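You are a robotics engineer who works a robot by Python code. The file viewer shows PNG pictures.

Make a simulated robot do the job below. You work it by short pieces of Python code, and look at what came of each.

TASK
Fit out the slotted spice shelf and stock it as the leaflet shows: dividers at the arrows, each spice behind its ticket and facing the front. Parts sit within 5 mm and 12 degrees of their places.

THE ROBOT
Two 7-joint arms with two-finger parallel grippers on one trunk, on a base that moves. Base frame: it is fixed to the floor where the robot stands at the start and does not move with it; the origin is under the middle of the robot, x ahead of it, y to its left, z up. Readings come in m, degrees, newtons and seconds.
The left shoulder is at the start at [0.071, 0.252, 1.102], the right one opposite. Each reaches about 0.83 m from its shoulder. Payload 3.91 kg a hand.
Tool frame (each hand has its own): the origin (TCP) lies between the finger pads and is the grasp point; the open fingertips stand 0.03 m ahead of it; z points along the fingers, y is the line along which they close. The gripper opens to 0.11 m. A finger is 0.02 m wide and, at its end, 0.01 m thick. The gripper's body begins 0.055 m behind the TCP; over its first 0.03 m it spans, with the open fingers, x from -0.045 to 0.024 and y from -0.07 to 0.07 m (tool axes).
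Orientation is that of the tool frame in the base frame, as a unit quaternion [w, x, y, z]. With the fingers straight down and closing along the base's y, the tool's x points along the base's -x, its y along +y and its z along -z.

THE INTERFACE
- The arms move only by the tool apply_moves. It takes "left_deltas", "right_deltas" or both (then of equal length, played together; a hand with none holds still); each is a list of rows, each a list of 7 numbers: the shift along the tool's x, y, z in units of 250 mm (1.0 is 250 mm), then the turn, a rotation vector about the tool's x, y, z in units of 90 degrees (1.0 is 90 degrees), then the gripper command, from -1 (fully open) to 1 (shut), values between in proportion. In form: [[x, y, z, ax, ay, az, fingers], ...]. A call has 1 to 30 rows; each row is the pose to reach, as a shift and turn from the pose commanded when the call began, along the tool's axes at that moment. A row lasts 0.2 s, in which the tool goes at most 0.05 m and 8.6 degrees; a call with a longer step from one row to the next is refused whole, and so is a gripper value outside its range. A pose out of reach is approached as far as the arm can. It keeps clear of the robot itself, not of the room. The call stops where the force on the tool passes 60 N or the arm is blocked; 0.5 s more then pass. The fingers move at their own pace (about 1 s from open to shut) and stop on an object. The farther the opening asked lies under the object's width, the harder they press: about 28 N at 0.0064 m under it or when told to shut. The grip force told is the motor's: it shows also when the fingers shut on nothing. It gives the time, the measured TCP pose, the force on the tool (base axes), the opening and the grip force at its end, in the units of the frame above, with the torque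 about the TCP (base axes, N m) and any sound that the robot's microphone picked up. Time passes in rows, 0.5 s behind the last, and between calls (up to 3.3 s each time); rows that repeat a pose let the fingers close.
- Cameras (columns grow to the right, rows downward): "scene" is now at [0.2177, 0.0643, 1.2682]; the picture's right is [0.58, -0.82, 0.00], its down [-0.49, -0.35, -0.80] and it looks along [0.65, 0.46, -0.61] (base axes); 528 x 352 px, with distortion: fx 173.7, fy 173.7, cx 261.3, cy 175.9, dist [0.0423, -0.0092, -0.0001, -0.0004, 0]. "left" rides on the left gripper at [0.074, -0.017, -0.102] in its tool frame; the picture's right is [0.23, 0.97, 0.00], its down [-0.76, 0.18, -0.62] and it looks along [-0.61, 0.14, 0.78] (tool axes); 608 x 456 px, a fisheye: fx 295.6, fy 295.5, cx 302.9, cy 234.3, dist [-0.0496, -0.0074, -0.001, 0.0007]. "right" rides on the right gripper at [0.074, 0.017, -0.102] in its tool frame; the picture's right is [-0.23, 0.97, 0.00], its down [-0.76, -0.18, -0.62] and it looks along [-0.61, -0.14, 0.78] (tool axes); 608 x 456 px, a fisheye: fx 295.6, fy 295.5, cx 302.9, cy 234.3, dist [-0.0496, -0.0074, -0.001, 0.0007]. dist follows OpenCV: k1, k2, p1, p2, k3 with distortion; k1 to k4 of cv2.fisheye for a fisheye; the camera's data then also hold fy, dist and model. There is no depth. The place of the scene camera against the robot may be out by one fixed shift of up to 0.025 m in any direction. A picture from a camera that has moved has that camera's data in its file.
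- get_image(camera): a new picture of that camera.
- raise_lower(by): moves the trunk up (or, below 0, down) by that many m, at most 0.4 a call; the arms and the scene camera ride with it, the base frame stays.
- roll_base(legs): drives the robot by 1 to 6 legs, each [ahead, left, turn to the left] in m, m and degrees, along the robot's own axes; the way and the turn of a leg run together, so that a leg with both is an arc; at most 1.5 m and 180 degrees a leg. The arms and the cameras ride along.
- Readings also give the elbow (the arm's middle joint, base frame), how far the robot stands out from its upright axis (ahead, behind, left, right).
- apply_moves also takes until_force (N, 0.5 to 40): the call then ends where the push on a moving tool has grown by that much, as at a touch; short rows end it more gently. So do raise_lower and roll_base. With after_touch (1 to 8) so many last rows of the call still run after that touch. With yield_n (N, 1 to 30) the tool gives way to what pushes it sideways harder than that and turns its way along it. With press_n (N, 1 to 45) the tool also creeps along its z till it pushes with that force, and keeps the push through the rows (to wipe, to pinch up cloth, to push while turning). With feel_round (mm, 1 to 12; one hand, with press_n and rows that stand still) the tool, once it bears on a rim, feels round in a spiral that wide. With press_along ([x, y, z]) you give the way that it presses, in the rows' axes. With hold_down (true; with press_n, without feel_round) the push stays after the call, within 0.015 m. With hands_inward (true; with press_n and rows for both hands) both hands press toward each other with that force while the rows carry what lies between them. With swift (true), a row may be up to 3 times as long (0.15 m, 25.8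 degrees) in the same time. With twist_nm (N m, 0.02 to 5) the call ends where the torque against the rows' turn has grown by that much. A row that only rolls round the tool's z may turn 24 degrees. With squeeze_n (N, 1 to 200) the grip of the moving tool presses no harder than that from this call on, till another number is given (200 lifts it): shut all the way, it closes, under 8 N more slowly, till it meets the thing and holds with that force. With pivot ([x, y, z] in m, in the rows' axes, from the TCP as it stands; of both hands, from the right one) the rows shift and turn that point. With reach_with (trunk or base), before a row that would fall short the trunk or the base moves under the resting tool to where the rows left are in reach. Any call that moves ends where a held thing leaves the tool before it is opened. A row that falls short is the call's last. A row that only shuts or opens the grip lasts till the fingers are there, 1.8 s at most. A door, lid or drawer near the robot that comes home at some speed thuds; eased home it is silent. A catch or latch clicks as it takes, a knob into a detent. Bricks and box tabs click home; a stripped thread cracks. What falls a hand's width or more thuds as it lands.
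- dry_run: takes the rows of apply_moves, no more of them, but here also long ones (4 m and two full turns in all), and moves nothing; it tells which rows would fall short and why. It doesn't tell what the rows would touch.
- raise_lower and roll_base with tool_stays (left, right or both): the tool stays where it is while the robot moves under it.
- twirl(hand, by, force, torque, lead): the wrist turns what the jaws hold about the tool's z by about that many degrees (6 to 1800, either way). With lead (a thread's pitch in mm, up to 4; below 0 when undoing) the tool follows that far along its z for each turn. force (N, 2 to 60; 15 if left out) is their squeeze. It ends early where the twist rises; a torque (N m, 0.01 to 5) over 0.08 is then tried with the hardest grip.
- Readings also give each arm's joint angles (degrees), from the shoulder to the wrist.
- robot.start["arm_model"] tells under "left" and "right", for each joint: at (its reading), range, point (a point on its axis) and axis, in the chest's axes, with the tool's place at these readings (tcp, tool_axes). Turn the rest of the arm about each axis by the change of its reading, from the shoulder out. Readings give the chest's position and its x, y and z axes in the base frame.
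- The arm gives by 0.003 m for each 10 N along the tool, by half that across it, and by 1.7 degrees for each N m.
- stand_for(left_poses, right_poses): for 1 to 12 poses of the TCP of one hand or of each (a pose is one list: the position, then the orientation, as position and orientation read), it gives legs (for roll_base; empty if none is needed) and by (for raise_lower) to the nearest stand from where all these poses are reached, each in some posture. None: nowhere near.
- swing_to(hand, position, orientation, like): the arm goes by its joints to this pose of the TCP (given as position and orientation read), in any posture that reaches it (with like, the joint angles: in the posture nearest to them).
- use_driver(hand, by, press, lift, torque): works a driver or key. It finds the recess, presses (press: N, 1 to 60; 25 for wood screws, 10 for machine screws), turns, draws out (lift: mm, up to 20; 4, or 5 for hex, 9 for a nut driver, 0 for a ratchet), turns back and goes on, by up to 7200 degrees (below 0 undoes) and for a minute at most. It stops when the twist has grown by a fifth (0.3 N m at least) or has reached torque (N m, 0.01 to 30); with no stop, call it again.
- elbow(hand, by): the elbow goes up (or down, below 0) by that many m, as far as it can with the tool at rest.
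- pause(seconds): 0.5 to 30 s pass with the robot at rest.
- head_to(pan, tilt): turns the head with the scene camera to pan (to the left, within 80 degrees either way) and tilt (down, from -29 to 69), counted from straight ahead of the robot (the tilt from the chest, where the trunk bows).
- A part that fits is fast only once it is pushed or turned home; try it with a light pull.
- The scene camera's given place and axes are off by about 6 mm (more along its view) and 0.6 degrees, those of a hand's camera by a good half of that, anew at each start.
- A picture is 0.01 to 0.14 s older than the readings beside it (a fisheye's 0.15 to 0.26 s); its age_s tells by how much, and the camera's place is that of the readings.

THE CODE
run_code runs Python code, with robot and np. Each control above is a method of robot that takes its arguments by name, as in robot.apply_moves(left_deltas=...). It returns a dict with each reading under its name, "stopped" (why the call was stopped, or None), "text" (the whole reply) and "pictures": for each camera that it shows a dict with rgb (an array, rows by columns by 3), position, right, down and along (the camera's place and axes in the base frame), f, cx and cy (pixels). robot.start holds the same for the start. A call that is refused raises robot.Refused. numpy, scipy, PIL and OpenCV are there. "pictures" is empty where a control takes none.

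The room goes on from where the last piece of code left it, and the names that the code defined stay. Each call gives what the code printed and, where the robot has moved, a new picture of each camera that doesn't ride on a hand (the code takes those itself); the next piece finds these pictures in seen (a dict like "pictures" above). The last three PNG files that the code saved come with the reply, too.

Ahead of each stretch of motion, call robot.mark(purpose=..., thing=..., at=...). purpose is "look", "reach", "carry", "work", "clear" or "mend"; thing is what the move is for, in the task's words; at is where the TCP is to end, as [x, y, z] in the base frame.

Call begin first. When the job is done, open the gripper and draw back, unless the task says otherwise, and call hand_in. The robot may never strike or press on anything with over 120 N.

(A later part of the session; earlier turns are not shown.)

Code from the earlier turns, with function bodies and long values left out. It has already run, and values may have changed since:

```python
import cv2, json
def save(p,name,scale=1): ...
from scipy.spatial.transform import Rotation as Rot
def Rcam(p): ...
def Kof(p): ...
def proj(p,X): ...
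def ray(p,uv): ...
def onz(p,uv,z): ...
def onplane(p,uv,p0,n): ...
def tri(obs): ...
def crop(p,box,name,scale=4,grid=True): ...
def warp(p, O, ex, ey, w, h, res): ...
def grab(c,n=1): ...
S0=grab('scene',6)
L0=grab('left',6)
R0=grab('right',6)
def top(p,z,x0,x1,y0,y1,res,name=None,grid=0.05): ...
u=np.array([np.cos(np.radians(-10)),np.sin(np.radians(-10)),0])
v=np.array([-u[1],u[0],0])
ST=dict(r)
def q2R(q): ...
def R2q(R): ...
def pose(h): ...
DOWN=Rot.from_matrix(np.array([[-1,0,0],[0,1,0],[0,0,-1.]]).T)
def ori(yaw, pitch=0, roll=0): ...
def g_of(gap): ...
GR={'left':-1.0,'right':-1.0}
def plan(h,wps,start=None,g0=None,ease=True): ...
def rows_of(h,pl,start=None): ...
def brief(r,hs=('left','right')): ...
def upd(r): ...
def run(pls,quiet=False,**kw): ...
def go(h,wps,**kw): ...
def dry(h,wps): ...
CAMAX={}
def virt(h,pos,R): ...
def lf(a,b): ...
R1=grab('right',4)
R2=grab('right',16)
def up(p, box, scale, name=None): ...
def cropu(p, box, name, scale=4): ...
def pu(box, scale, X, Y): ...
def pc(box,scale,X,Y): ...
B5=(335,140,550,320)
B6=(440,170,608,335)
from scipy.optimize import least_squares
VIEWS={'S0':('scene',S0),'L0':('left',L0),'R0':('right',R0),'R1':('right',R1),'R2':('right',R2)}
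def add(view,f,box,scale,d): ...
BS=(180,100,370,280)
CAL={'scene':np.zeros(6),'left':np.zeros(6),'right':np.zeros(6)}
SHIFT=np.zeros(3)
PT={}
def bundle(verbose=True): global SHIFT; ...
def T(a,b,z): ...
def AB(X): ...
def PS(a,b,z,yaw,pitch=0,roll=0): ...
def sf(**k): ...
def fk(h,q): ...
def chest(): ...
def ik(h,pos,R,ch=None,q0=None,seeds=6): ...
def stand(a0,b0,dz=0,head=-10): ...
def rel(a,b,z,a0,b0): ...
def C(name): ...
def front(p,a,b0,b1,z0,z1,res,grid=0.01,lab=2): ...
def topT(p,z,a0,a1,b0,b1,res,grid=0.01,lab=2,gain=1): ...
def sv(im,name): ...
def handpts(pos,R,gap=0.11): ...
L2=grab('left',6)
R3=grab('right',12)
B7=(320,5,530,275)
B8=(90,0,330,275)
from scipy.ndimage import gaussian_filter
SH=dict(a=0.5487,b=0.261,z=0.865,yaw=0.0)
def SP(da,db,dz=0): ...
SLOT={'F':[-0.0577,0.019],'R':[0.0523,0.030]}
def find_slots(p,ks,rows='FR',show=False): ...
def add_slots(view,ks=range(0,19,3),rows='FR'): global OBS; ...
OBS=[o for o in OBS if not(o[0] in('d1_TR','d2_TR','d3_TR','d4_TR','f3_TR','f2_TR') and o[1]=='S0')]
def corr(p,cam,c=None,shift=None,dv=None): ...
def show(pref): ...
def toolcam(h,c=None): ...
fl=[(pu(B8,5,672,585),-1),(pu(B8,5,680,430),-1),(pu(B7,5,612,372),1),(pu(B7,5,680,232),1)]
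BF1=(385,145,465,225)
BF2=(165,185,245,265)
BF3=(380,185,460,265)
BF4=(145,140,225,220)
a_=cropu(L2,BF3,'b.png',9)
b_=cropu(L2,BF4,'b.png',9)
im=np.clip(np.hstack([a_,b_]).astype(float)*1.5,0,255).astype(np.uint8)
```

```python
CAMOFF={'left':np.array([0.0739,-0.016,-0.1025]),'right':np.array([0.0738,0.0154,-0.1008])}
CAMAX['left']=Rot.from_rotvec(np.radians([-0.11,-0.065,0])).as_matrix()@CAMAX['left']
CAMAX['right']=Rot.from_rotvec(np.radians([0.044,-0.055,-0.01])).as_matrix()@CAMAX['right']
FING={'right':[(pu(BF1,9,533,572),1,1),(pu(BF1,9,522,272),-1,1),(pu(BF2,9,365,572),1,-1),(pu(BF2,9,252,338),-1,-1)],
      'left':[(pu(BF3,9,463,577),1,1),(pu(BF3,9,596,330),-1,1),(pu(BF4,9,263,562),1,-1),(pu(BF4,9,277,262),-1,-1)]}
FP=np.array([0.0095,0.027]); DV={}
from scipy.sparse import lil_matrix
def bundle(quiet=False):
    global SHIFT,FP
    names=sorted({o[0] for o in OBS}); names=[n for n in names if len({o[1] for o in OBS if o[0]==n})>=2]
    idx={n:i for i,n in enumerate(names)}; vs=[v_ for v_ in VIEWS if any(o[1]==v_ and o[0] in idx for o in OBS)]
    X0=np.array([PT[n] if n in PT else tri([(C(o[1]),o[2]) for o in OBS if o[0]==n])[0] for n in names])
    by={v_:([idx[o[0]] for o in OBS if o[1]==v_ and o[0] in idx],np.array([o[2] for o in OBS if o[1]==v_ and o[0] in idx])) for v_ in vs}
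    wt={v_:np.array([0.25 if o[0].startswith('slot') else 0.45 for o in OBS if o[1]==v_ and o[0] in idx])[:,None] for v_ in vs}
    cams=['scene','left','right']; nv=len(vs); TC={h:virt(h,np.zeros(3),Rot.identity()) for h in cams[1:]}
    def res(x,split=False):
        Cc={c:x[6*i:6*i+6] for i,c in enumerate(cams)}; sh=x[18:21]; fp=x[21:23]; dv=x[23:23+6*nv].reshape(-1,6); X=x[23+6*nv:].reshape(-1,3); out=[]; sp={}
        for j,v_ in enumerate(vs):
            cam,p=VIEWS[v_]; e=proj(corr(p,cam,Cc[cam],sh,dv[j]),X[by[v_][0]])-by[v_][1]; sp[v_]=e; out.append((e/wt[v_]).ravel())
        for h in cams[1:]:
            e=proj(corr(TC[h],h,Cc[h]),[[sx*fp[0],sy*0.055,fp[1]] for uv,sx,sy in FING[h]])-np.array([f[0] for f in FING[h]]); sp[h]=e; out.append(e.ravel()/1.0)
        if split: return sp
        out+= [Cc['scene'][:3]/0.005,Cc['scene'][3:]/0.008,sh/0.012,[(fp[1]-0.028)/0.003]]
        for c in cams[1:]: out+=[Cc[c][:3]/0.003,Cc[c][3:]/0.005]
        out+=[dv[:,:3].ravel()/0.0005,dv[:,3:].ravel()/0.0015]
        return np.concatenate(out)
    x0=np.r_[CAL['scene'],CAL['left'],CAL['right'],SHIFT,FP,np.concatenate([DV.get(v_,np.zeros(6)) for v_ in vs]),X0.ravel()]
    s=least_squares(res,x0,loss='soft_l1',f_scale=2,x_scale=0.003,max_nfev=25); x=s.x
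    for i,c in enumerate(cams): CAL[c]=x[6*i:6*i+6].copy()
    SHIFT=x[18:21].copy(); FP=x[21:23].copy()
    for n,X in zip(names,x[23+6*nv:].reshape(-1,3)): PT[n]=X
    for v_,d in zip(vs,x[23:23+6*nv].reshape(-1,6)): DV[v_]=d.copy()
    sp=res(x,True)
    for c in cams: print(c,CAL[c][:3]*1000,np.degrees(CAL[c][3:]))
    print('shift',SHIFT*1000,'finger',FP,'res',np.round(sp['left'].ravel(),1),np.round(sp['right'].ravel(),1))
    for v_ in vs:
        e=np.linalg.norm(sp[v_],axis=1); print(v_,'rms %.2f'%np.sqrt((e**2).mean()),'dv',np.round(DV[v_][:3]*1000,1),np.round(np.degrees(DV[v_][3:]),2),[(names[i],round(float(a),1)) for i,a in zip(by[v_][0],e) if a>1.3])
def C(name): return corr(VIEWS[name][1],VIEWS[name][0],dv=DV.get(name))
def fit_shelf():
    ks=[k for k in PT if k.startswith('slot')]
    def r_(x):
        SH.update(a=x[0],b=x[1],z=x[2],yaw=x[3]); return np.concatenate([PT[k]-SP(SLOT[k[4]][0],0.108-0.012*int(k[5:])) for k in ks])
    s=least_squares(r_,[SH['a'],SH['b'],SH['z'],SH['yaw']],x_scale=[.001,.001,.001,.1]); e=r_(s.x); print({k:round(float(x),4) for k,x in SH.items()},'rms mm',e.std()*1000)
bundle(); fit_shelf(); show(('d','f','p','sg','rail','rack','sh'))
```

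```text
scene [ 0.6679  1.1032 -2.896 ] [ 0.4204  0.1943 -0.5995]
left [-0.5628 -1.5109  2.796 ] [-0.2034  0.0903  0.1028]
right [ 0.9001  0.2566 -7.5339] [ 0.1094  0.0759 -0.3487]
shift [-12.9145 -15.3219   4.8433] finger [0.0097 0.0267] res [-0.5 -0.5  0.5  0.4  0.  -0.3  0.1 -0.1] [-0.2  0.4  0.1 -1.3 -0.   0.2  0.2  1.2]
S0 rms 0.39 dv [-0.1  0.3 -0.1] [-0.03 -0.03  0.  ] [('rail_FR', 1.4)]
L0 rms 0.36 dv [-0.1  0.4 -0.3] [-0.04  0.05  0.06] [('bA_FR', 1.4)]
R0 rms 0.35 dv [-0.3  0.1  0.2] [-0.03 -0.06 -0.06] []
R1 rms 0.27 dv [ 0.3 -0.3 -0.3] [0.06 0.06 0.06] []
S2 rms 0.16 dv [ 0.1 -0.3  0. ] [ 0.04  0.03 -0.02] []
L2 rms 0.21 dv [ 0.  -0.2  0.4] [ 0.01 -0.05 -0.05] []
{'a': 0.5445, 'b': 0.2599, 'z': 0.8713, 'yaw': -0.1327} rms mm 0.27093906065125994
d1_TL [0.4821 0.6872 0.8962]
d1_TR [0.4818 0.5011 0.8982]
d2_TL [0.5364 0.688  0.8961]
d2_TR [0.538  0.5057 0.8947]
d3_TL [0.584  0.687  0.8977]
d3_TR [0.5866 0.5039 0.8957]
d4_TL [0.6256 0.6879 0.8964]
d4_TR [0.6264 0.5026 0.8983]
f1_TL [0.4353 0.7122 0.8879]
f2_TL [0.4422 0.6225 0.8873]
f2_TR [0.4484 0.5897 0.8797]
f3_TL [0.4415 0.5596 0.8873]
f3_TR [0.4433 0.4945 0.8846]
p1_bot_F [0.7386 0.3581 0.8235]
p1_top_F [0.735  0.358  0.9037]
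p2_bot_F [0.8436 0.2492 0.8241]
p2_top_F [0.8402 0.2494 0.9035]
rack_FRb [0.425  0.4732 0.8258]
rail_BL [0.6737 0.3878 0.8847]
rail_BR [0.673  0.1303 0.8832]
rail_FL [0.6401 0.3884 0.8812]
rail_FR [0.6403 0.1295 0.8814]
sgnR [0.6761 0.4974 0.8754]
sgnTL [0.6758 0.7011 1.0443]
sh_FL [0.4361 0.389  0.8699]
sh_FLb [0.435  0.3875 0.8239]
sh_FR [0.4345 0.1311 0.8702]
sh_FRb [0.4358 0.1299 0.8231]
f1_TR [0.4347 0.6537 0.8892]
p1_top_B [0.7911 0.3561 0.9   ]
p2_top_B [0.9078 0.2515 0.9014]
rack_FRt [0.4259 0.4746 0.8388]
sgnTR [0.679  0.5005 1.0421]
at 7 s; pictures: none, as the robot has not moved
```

```python
CMD={}
def O(yaw,pitch=0,roll=0): return ori(yaw-10,pitch,roll)
wL=[dict(p=T(0.484,0.594,0.985),R=O(90),g=g_of(0.032))]
wR=[dict(p=T(0.53,0.0,1.06),R=O(20,10,-45))]
d=dry('left',wL); d=dry('right',wR)
robot.mark(purpose='reach',thing='first divider',at=T(0.484,0.594,0.899).tolist())
r=run({'left':plan('left',wL),'right':plan('right',wR)})
L3=grab('left',6); R4=grab('right',6); VIEWS.update(L3=('left',L3),R4=('right',R4))
up(L3,(0,130,608,456),2.4,'b.png'); up(R4,(0,130,608,456),2.4,'c.png')
print(AB(ST['left_position']),AB(ST['right_position']))
```

```text
13 rows: every row is in reach
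10 rows: every row is in reach
t=9.9 stopped=None
 left p=[0.579, 0.5004, 0.9825] q=[-0.001, -0.644, 0.765, 0.0] F=[-0.3, 0.2, 0.1] T=[0.02, -0.03, 0.06] gap=0.0317 grip=0.2 J=[138.2, 83.2, -95.8, 132.7, -79.4, 97.9, -39.5] elb=[0.404, 0.7509, 1.1282]
 right p=[0.5229, -0.0922, 1.0608] q=[0.048, -0.113, 0.915, 0.385] F=[-0.7, 0.8, 0.0] T=[-0.01, 0.02, -0.03] gap=0.1102 grip=0.0 J=[114.0, 70.9, -67.7, 117.6, -47.6, 77.3, -155.8] elb=[0.2694, -0.382, 1.1039] 
 chest [0.22, 0.1929, 1.1151] base [0.1694, 0.2053, -10.1] {"left joints allow a turn about the tool's z of": [130.0, -210.0], "right joints allow a turn about the tool's z of": [340.0, -20.0]}
[0.4833 0.5933 0.9825] [0.531  0.     1.0608]
at 10 s; pictures: scene, b.png, c.png
```

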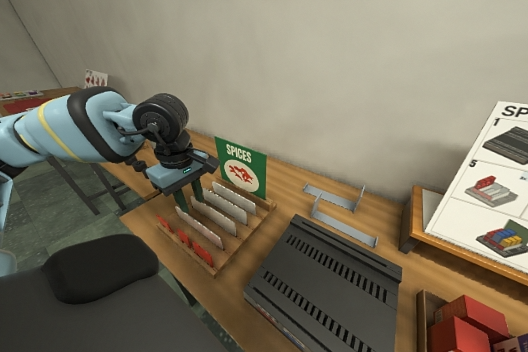

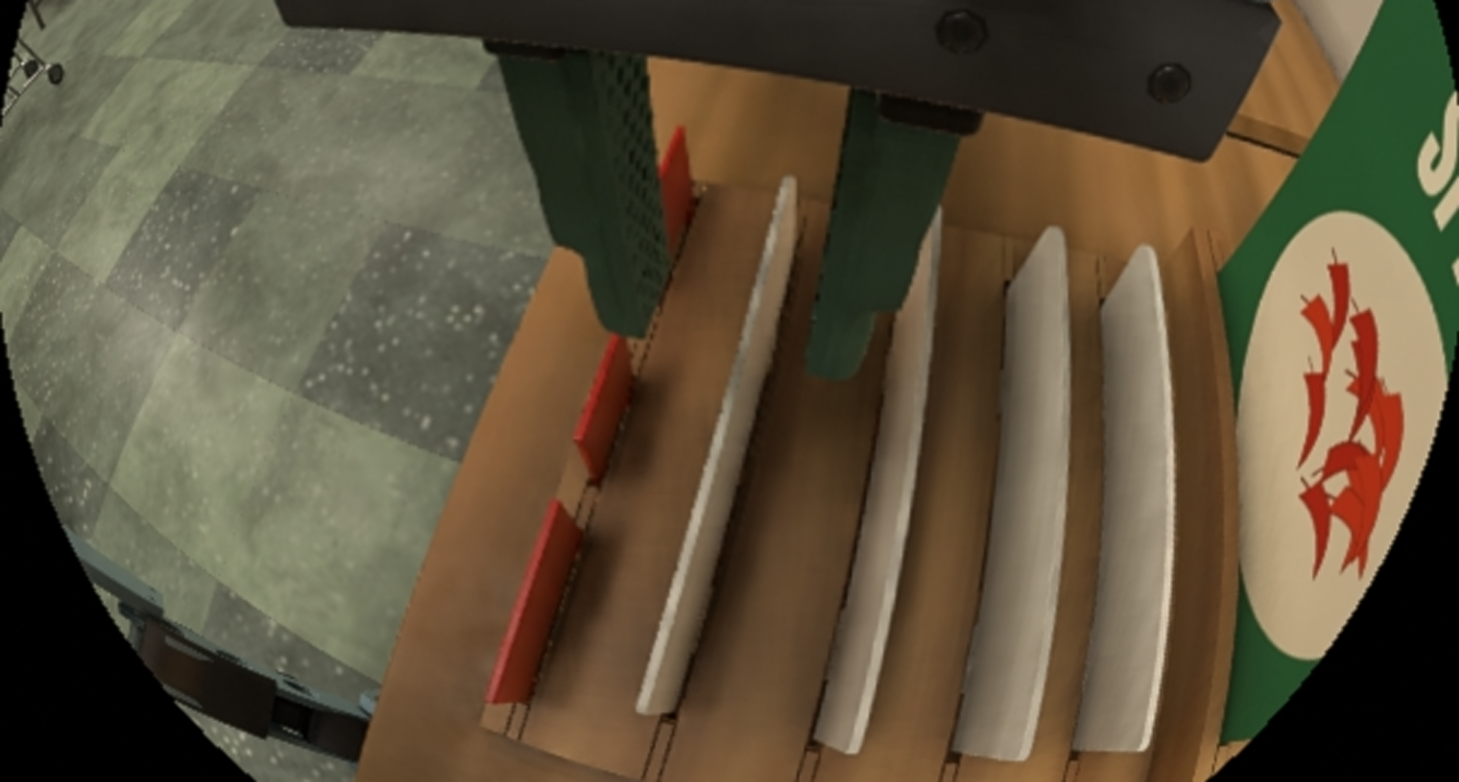

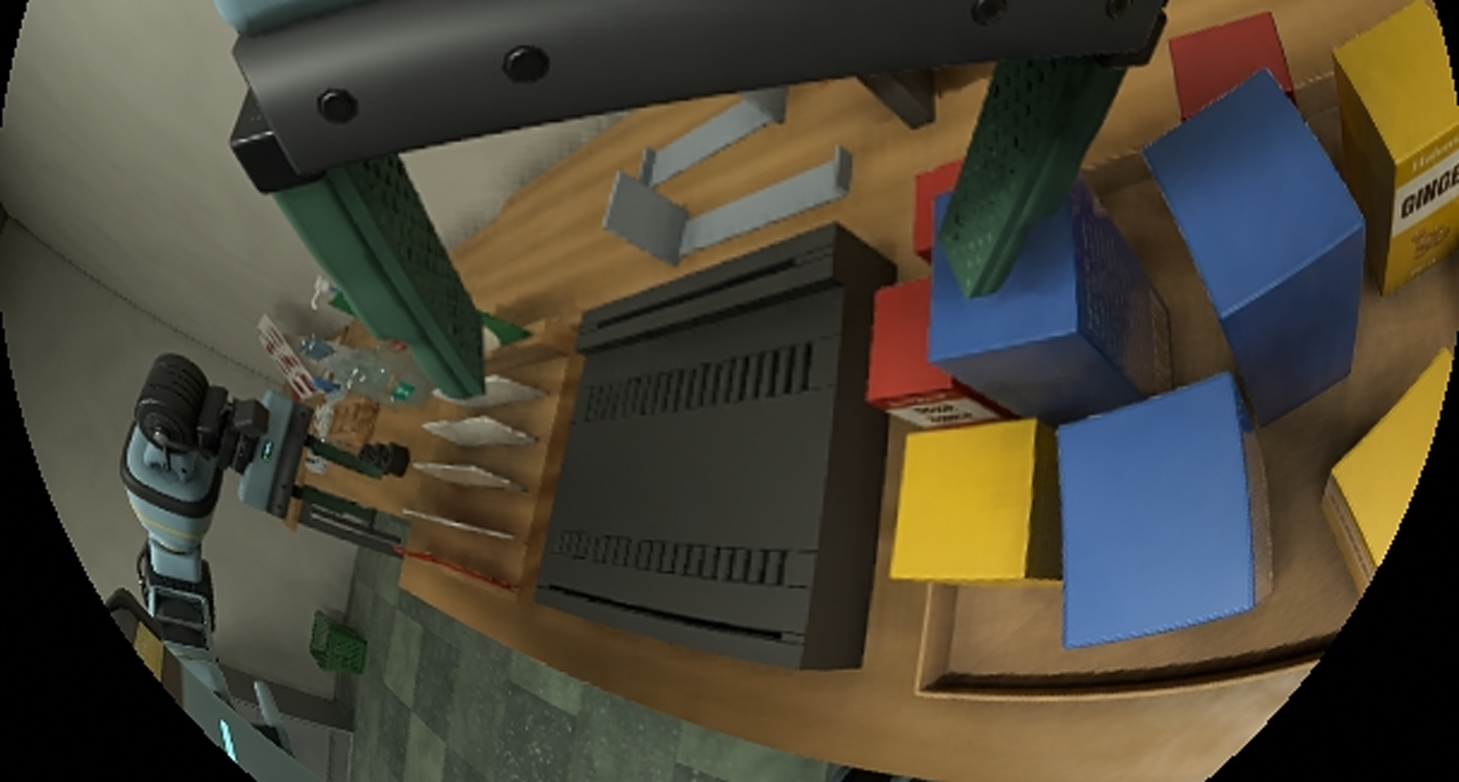

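```python
B9=(215,0,425,130); cropu(L3,B9,'a.png',7)
B10=(210,150,400,285); cropu(L3,B10,'b.png',7)
B11=(215,30,455,300); cropu(R4,B11,'c.png',5)
```

```text
at 10 s; pictures: a.png, b.png, c.png
```

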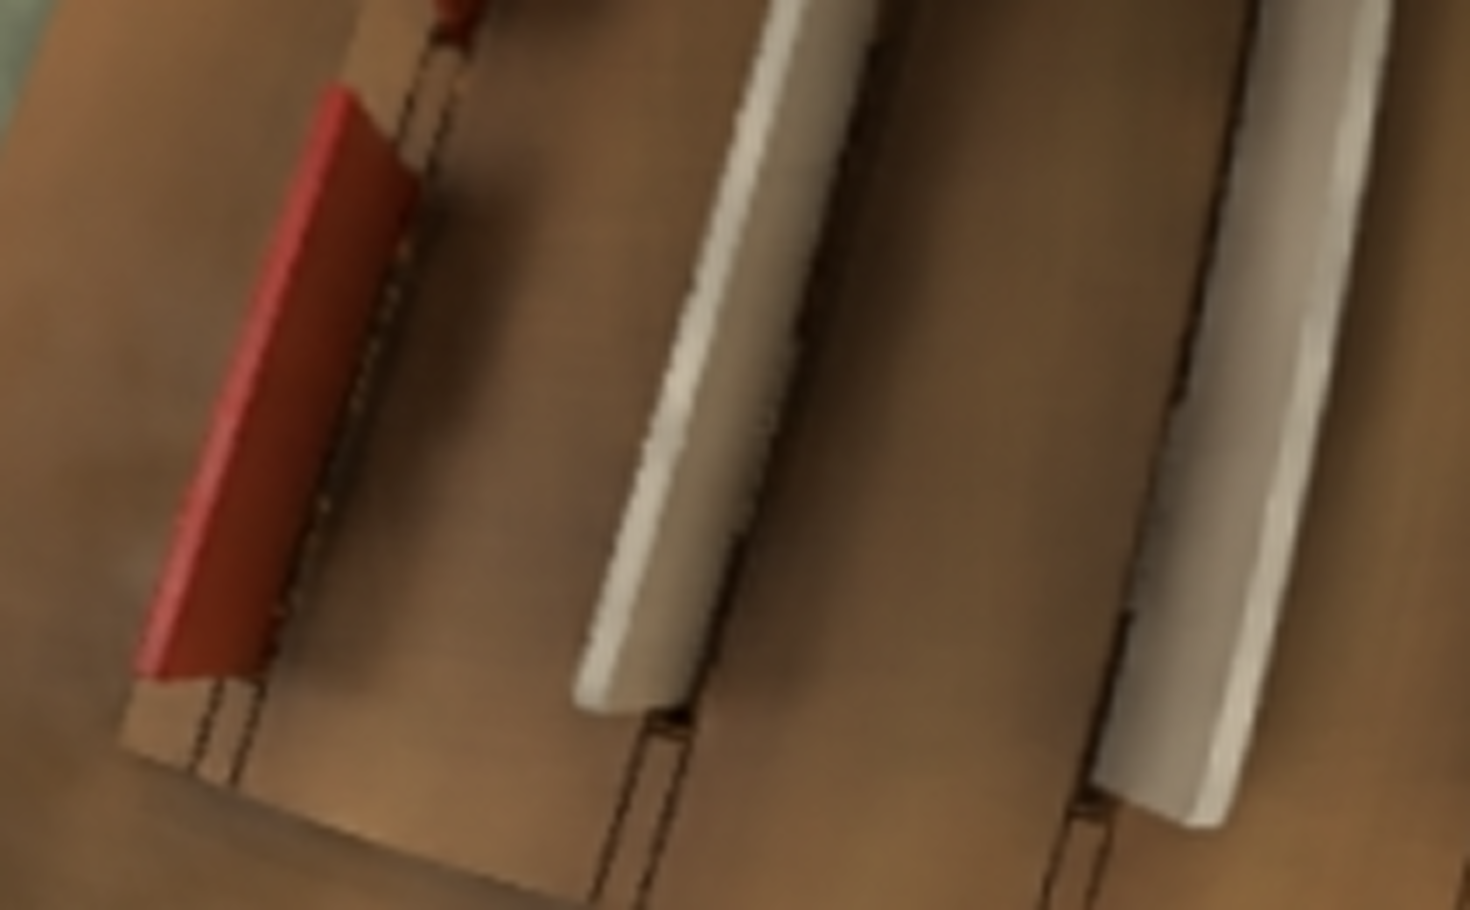

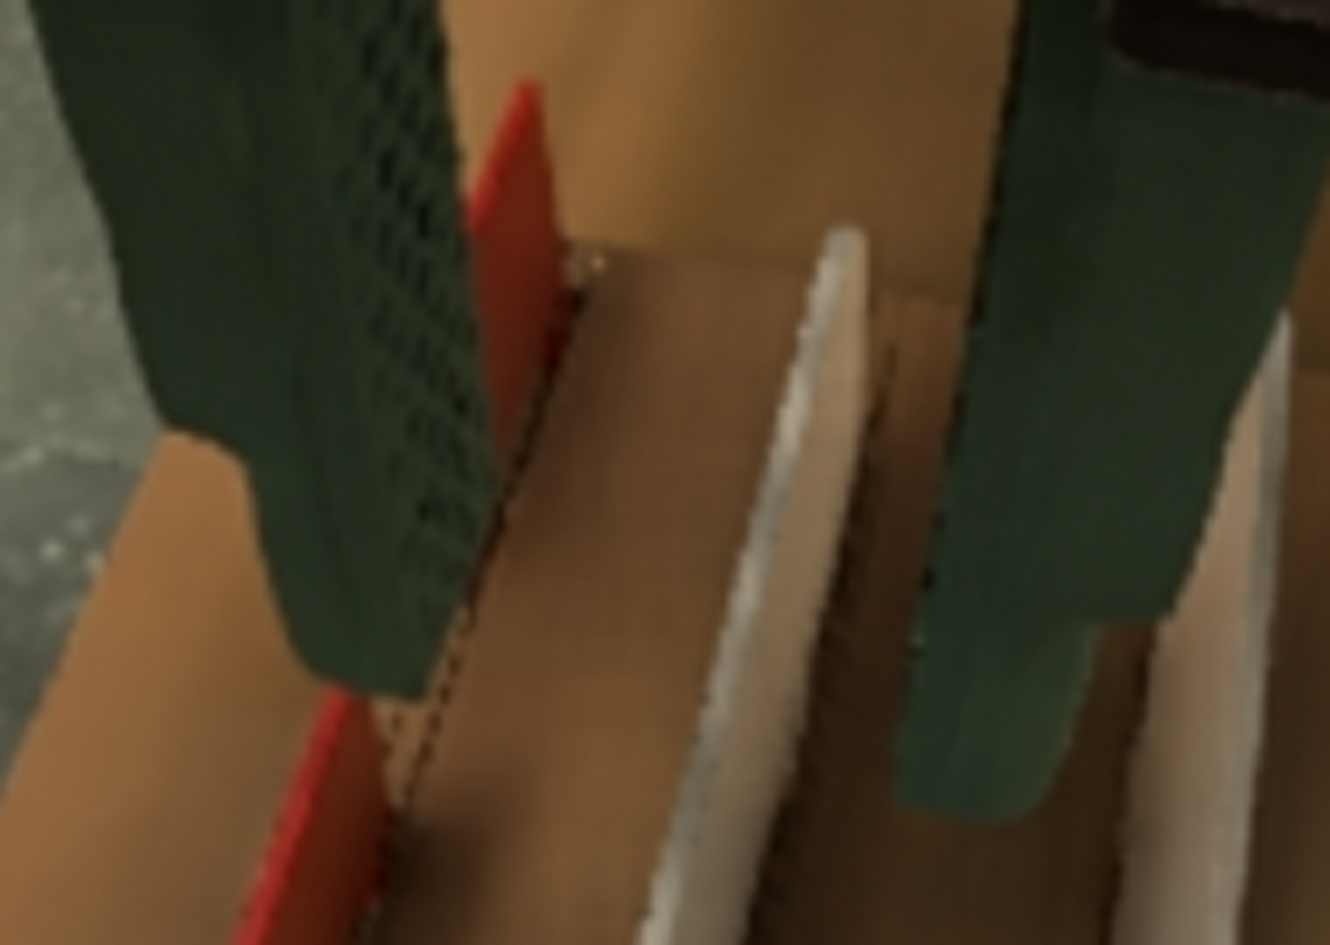

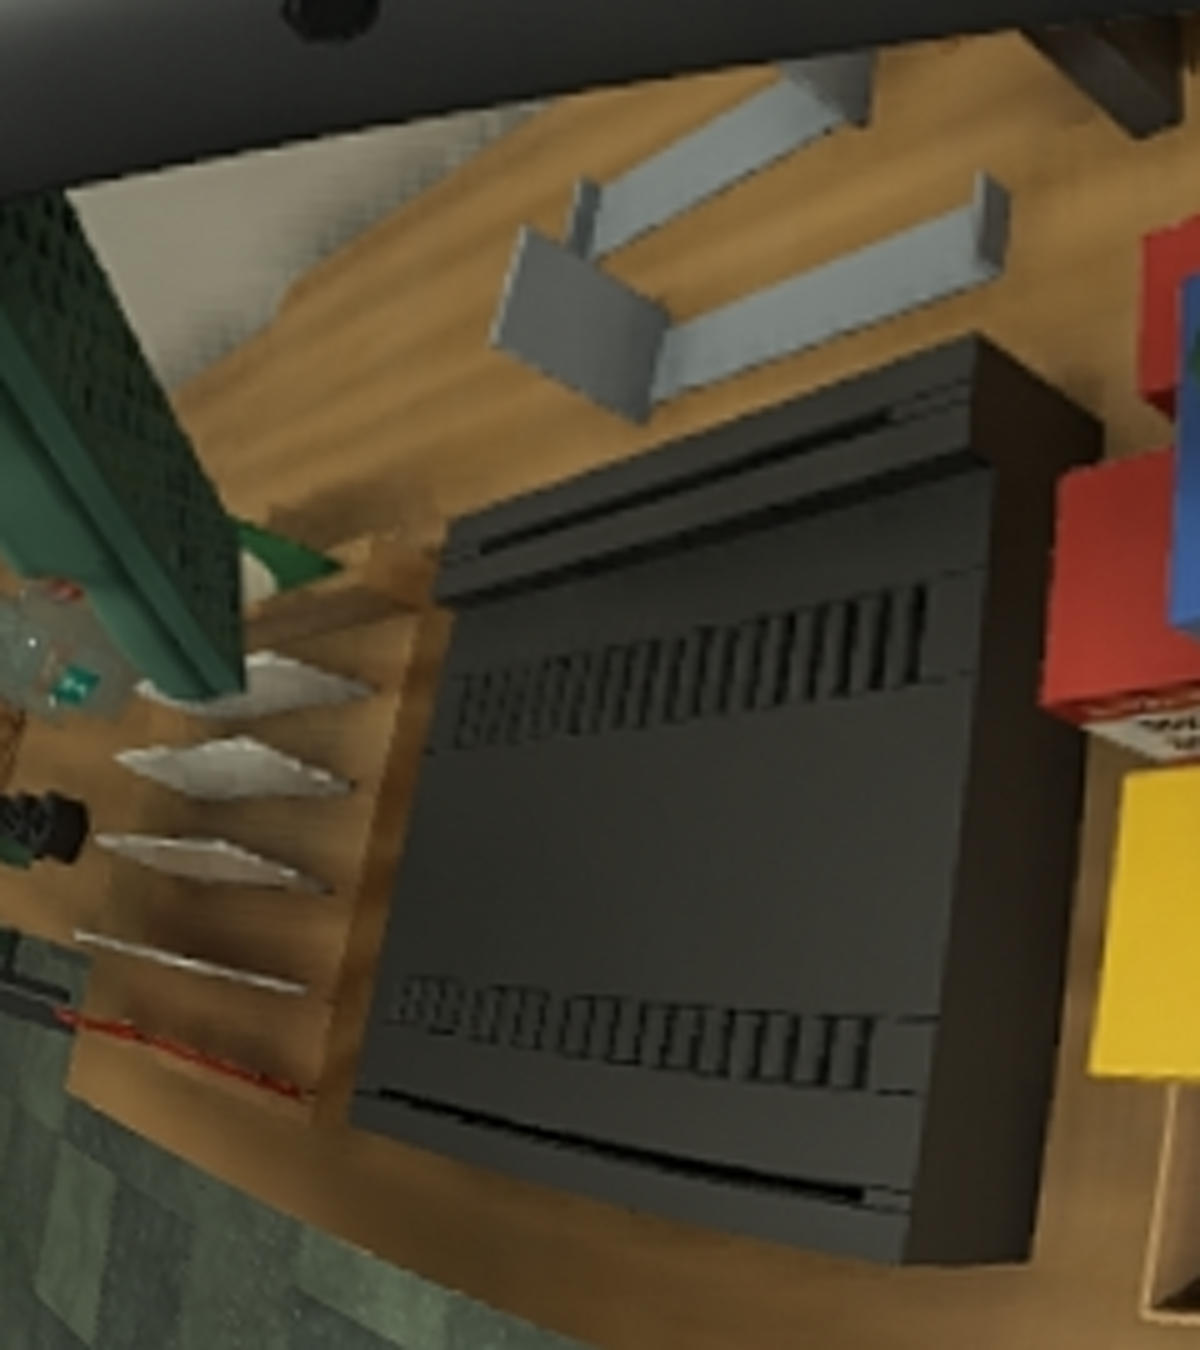

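```python
add('L3',pu,B9,7,{'d1_TR':(592,706),'d2_TR':(1207,824),'f3_TR':(151,676),'f3_TL':(338,88),'rack_FRt':(119,744),'g1_R':(667,735),'g2_R':(1090,816)})
add('L3',pu,B10,7,{'d1_TL':(846,226),'f1_TL':(529,80)})
Bf=(0,0,608,326)
add('L3',pu,Bf,2.4,{'d3_TR':(1024,757),'d4_TR':(1145,748),'d3_TL':(1056,227),'d4_TL':(1148,245),'f2_TR':(578,440),'sgnR':(1225,742)})
add('R4',pu,B11,5,{'rail_BL':(448,523),'rail_BR':(976,333),'rail_FL':(435,597),'rail_FR':(971,452),'sh_FL':(349,1120),'sh_FR':(903,1264),'sh_FRb':(1030,1262),'p1_top_F':(494,343),'p1_top_B':(524,228),'p1_bot_F':(644,424),'p2_bot_F':(866,126),'sgnR':(345,568),'d1_TL':(74,934),'d2_TL':(96,839),'d3_TL':(115,756),'rA_FL':(1041,705),'rA_BL':(1060,476),'yA_FL':(1089,1076),'yA_BL':(1126,776),'rB_BL':(1144,238),'rB_FL':(1141,398),'lip1_B':(983,172)})
add('R4',pu,Bf,2.4,{'bA_FL':(1065,648),'bA_FR':(1256,607),'bA_BR':(1235,372),'bA_BL':(1057,431),'bB_FL':(929,360),'bB_FR':(1079,331),'bC_FL':(1222,316),'bC_FR':(1364,220),'bC_BR':(1268,69),'bC_BL':(1144,150),'yA_FR':(1025,578),'yA_BR':(1037,419),'rC_BL':(1169,42),'rC_BR':(1271,13),'yC_BL':(1334,51),'yC_FL':(1394,161),'yB_L':(1332,470)})
OBS=[o for o in OBS if not(o[0]=='f3_TR' and o[1]=='L0')]
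bundle(); fit_shelf(); show(('d','f','g','p','sg','rail','rack','sh'))
zr=PT['rack_FRt'][2]
sv(np.vstack([topT(C('L3'),zr,0.42,0.70,0.47,0.73,0.0002,gain=1.4)]),'a.png')
```

```text
scene [ 0.5771  1.0016 -3.1107] [ 0.2975  0.1304 -0.6444]
left [-0.3367 -0.9276  1.5735] [-0.1094  0.1191  0.0599]
right [ 0.6445  0.8272 -7.5736] [ 0.1945  0.1256 -0.4912]
shift [-13.8737 -15.1386   6.1195] finger [0.0097 0.0262] res [-1.5 -0.3 -0.5  0.5  0.1 -0.   0.2  0. ] [ 0.4  0.5  0.6 -1.1  0.1 -0.2  0.2  1. ]
S0 rms 0.42 dv [-0.1  0.3 -0.2] [-0.05 -0.01 -0.01] [('rail_FR', 1.5)]
L0 rms 0.42 dv [ 0.1  0.2 -0.3] [-0.01  0.06  0.03] []
R0 rms 0.41 dv [-0.4  0.1  0.2] [-0.01 -0.08 -0.07] []
R1 rms 0.41 dv [ 0.1 -0.1 -1. ] [ 0.05 -0.01  0.09] [('rB_FL', 1.3)]
S2 rms 0.17 dv [ 0.1 -0.3  0.1] [ 0.06  0.02 -0.01] []
L2 rms 0.42 dv [ 0.5 -0.1  0.8] [ 0.01 -0.02 -0.01] [('d1_TR', 1.4)]
L3 rms 0.40 dv [ 0.1 -0.2 -0.6] [ 0.    0.02 -0.01] []
R4 rms 0.47 dv [-0.2 -0.   0.6] [-0.02  0.05 -0.04] []
{'a': 0.5439, 'b': 0.2601, 'z': 0.8702, 'yaw': -0.0873} rms mm 0.20109111463486726
d1_TL [0.4818 0.6928 0.8919]
d1_TR [0.4818 0.5056 0.8928]
d2_TL [0.536  0.6925 0.8926]
d2_TR [0.5367 0.506  0.8948]
d3_TL [0.584  0.6906 0.8941]
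d3_TR [0.5861 0.5063 0.8924]
d4_TL [0.6258 0.692  0.8929]
d4_TR [0.627  0.5059 0.8938]
f1_TL [0.4339 0.7156 0.8854]
f2_TL [0.4408 0.6252 0.8852]
f2_TR [0.4403 0.5803 0.8859]
f3_TL [0.4399 0.5596 0.8868]
f3_TR [0.4402 0.493  0.8853]
p1_bot_F [0.7383 0.359  0.8222]
p1_top_F [0.7363 0.3591 0.9007]
p2_bot_F [0.8442 0.2498 0.8222]
p2_top_F [0.8408 0.25   0.9023]
rack_FRb [0.4237 0.4744 0.8239]
rail_BL [0.6733 0.3888 0.8836]
rail_BR [0.6734 0.1301 0.8821]
rail_FL [0.6402 0.3894 0.8801]
rail_FR [0.6395 0.1296 0.8807]
sgnR [0.6779 0.5008 0.872 ]
sgnTL [0.6778 0.7075 1.0412]
sh_FL [0.4351 0.3898 0.869 ]
sh_FLb [0.4338 0.3882 0.8225]
sh_FR [0.4343 0.1308 0.8687]
sh_FRb [0.4349 0.1293 0.8218]
f1_TR [0.4332 0.6568 0.887 ]
p1_top_B [0.7898 0.3571 0.9012]
p2_top_B [0.9086 0.2521 0.9002]
rack_FRt [0.4242 0.4757 0.8379]
sgnTR [0.6799 0.5026 1.0408]
at 10 s; pictures: a.png
```

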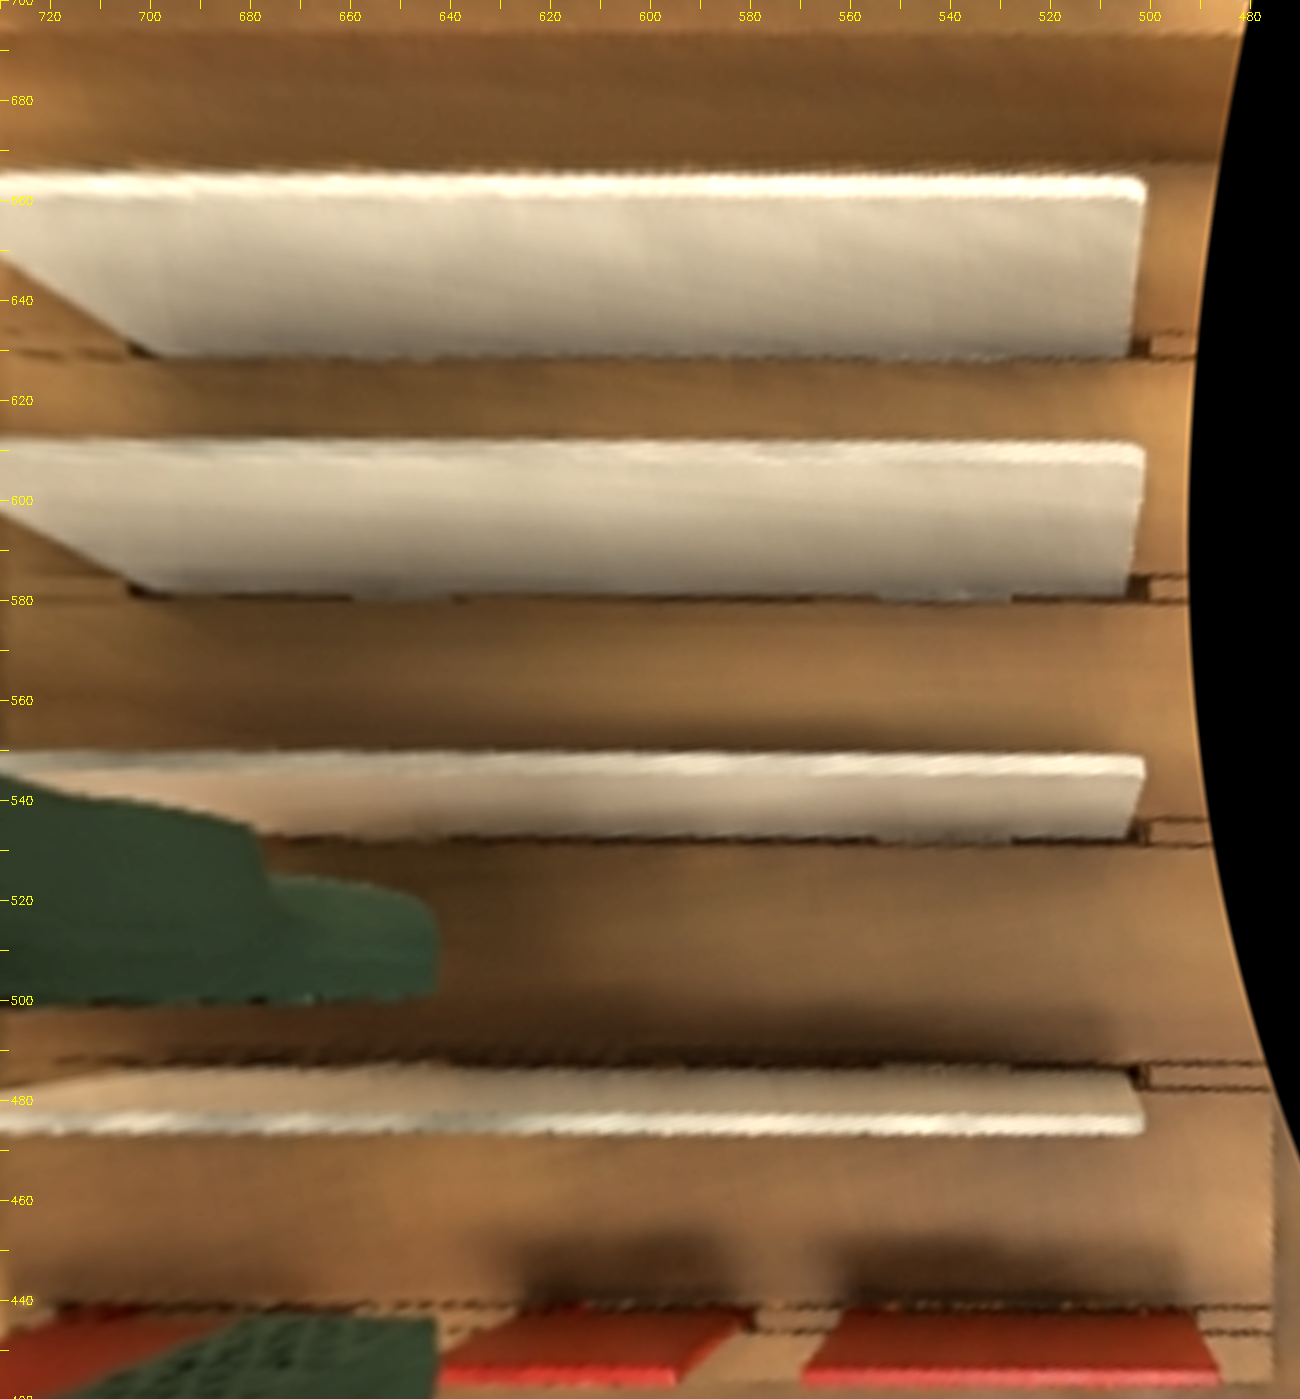

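```python
def tool_of(h,pc_):
    """tool pose that belongs to a corrected hand-camera picture"""
    t=toolcam(h); M=Rcam(pc_)@Rcam(t).T; R=Rot.from_matrix(M); return pc_['position']-R.apply(t['position']),R
def ypr(R):
    e=(Rot.from_euler('z',10,degrees=True)*R*DOWN.inv()).as_euler('ZYX',degrees=True); return np.round(e,2)
CUR={}
def pose(h): return CUR[h] if CUR.get(h) is not None else (np.array(ST[h+'_position'],float),q2R(ST[h+'_orientation']))
def run(pls,quiet=False,**kw):
    n=max(len(v_) for v_ in pls.values())
    pls={h:v_+[v_[-1]]*(n-len(v_)) for h,v_ in pls.items()}
    i=0; nch=int(np.ceil(n/30)); per=int(np.ceil(n/nch))
    while i<n:
        a={h+'_deltas':rows_of(h,v_[i:i+per]) for h,v_ in pls.items()}
        r=upd(robot.apply_moves(**a,**kw))
        for h,v_ in pls.items():
            last=v_[i:i+per][-1]; GR[h]=last[2]; CUR[h]=None if r['stopped'] else (last[0],last[1])
        i+=per
        if r['stopped']: break
    if not quiet:
        print('t=%.1f stopped=%s'%(r['t'],r['stopped']),{k:x for k,x in r.items() if not k.startswith(('left','right')) and k not in('stopped','text','t','pictures','trunk travel left (down, up)','robot x, y, heading','stands out','chest position','chest axes','head pan, tilt')})
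        for h in pls:
            print(' ',h,'abz',AB(r[h+'_position']),'ypr',ypr(q2R(r[h+'_orientation'])),'| aim',AB(pls[h][-1][0]),'F',np.round(AB(r[h+'_ft_force']),1),'T',np.round(AB(r[h+'_ft_torque']),2),'gap',r[h+'_finger_gap'],'grip',r[h+'_grasp_force'],'J',np.round(r[h+'_joint angles']).astype(int))
    return r
def hold(pl,g,n=1): return pl+[(pl[-1][0],pl[-1][1],g)]*n
CUR['left']=tool_of('left',C('L3')); print(AB(CUR['left'][0]),ypr(CUR['left'][1]))
pl=plan('left',[dict(p=T(0.4847,0.5935,0.93),R=O(90),blend=0.02),dict(p=T(0.4847,0.5935,0.894),v=0.025)])
r=run({'left':hold(pl,1.0,3)})
L4=grab('left',4); up(L4,(0,130,608,456),2.4,'a.png')
```

```text
[0.4855 0.5933 0.9828] [90.32  0.2   0.18]
t=12.0 stopped=None {}
  left abz [0.4818 0.5955 0.8936] ypr [89.7  -0.19 -0.31] | aim [0.4847 0.5935 0.894 ] F [-0.1  0.2  0.2] T [ 0.01 -0.01  0.06] gap 0.0021 grip 28.2 J [ 126   85 -102  134  -93   86  -40]
at 12 s; pictures: scene, a.png
```

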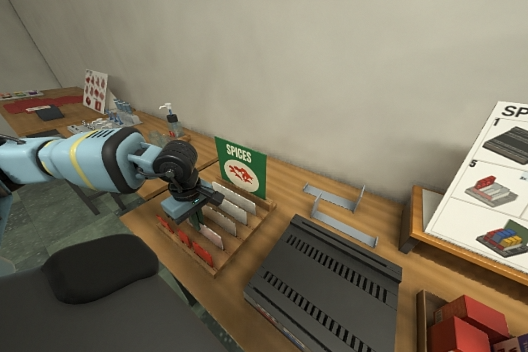

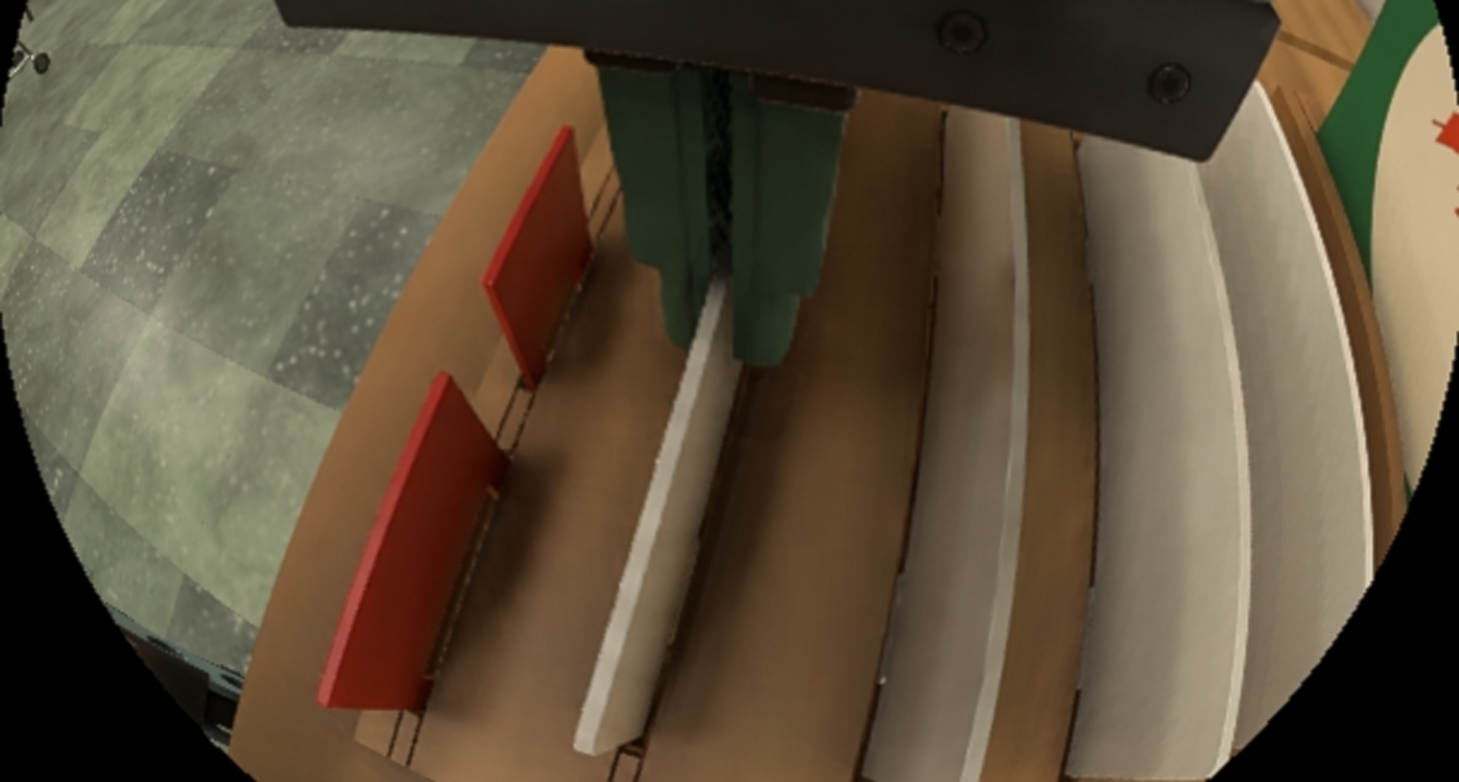

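```python
VIEWS.update(L4=('left',L4))
B12=(300,0,485,130); cropu(L4,B12,'a.png',8)
print(AB(tool_of('left',C('L4'))[0]),ypr(tool_of('left',C('L4'))[1]))
sv(np.vstack([topT(C('L4'),0.838,0.42,0.65,0.47,0.73,0.0002,gain=1.4)]),'b.png')
```

```text
[0.4856 0.5964 0.8939] [89.67 -0.1  -0.26]
at 12 s; pictures: a.png, b.png
```

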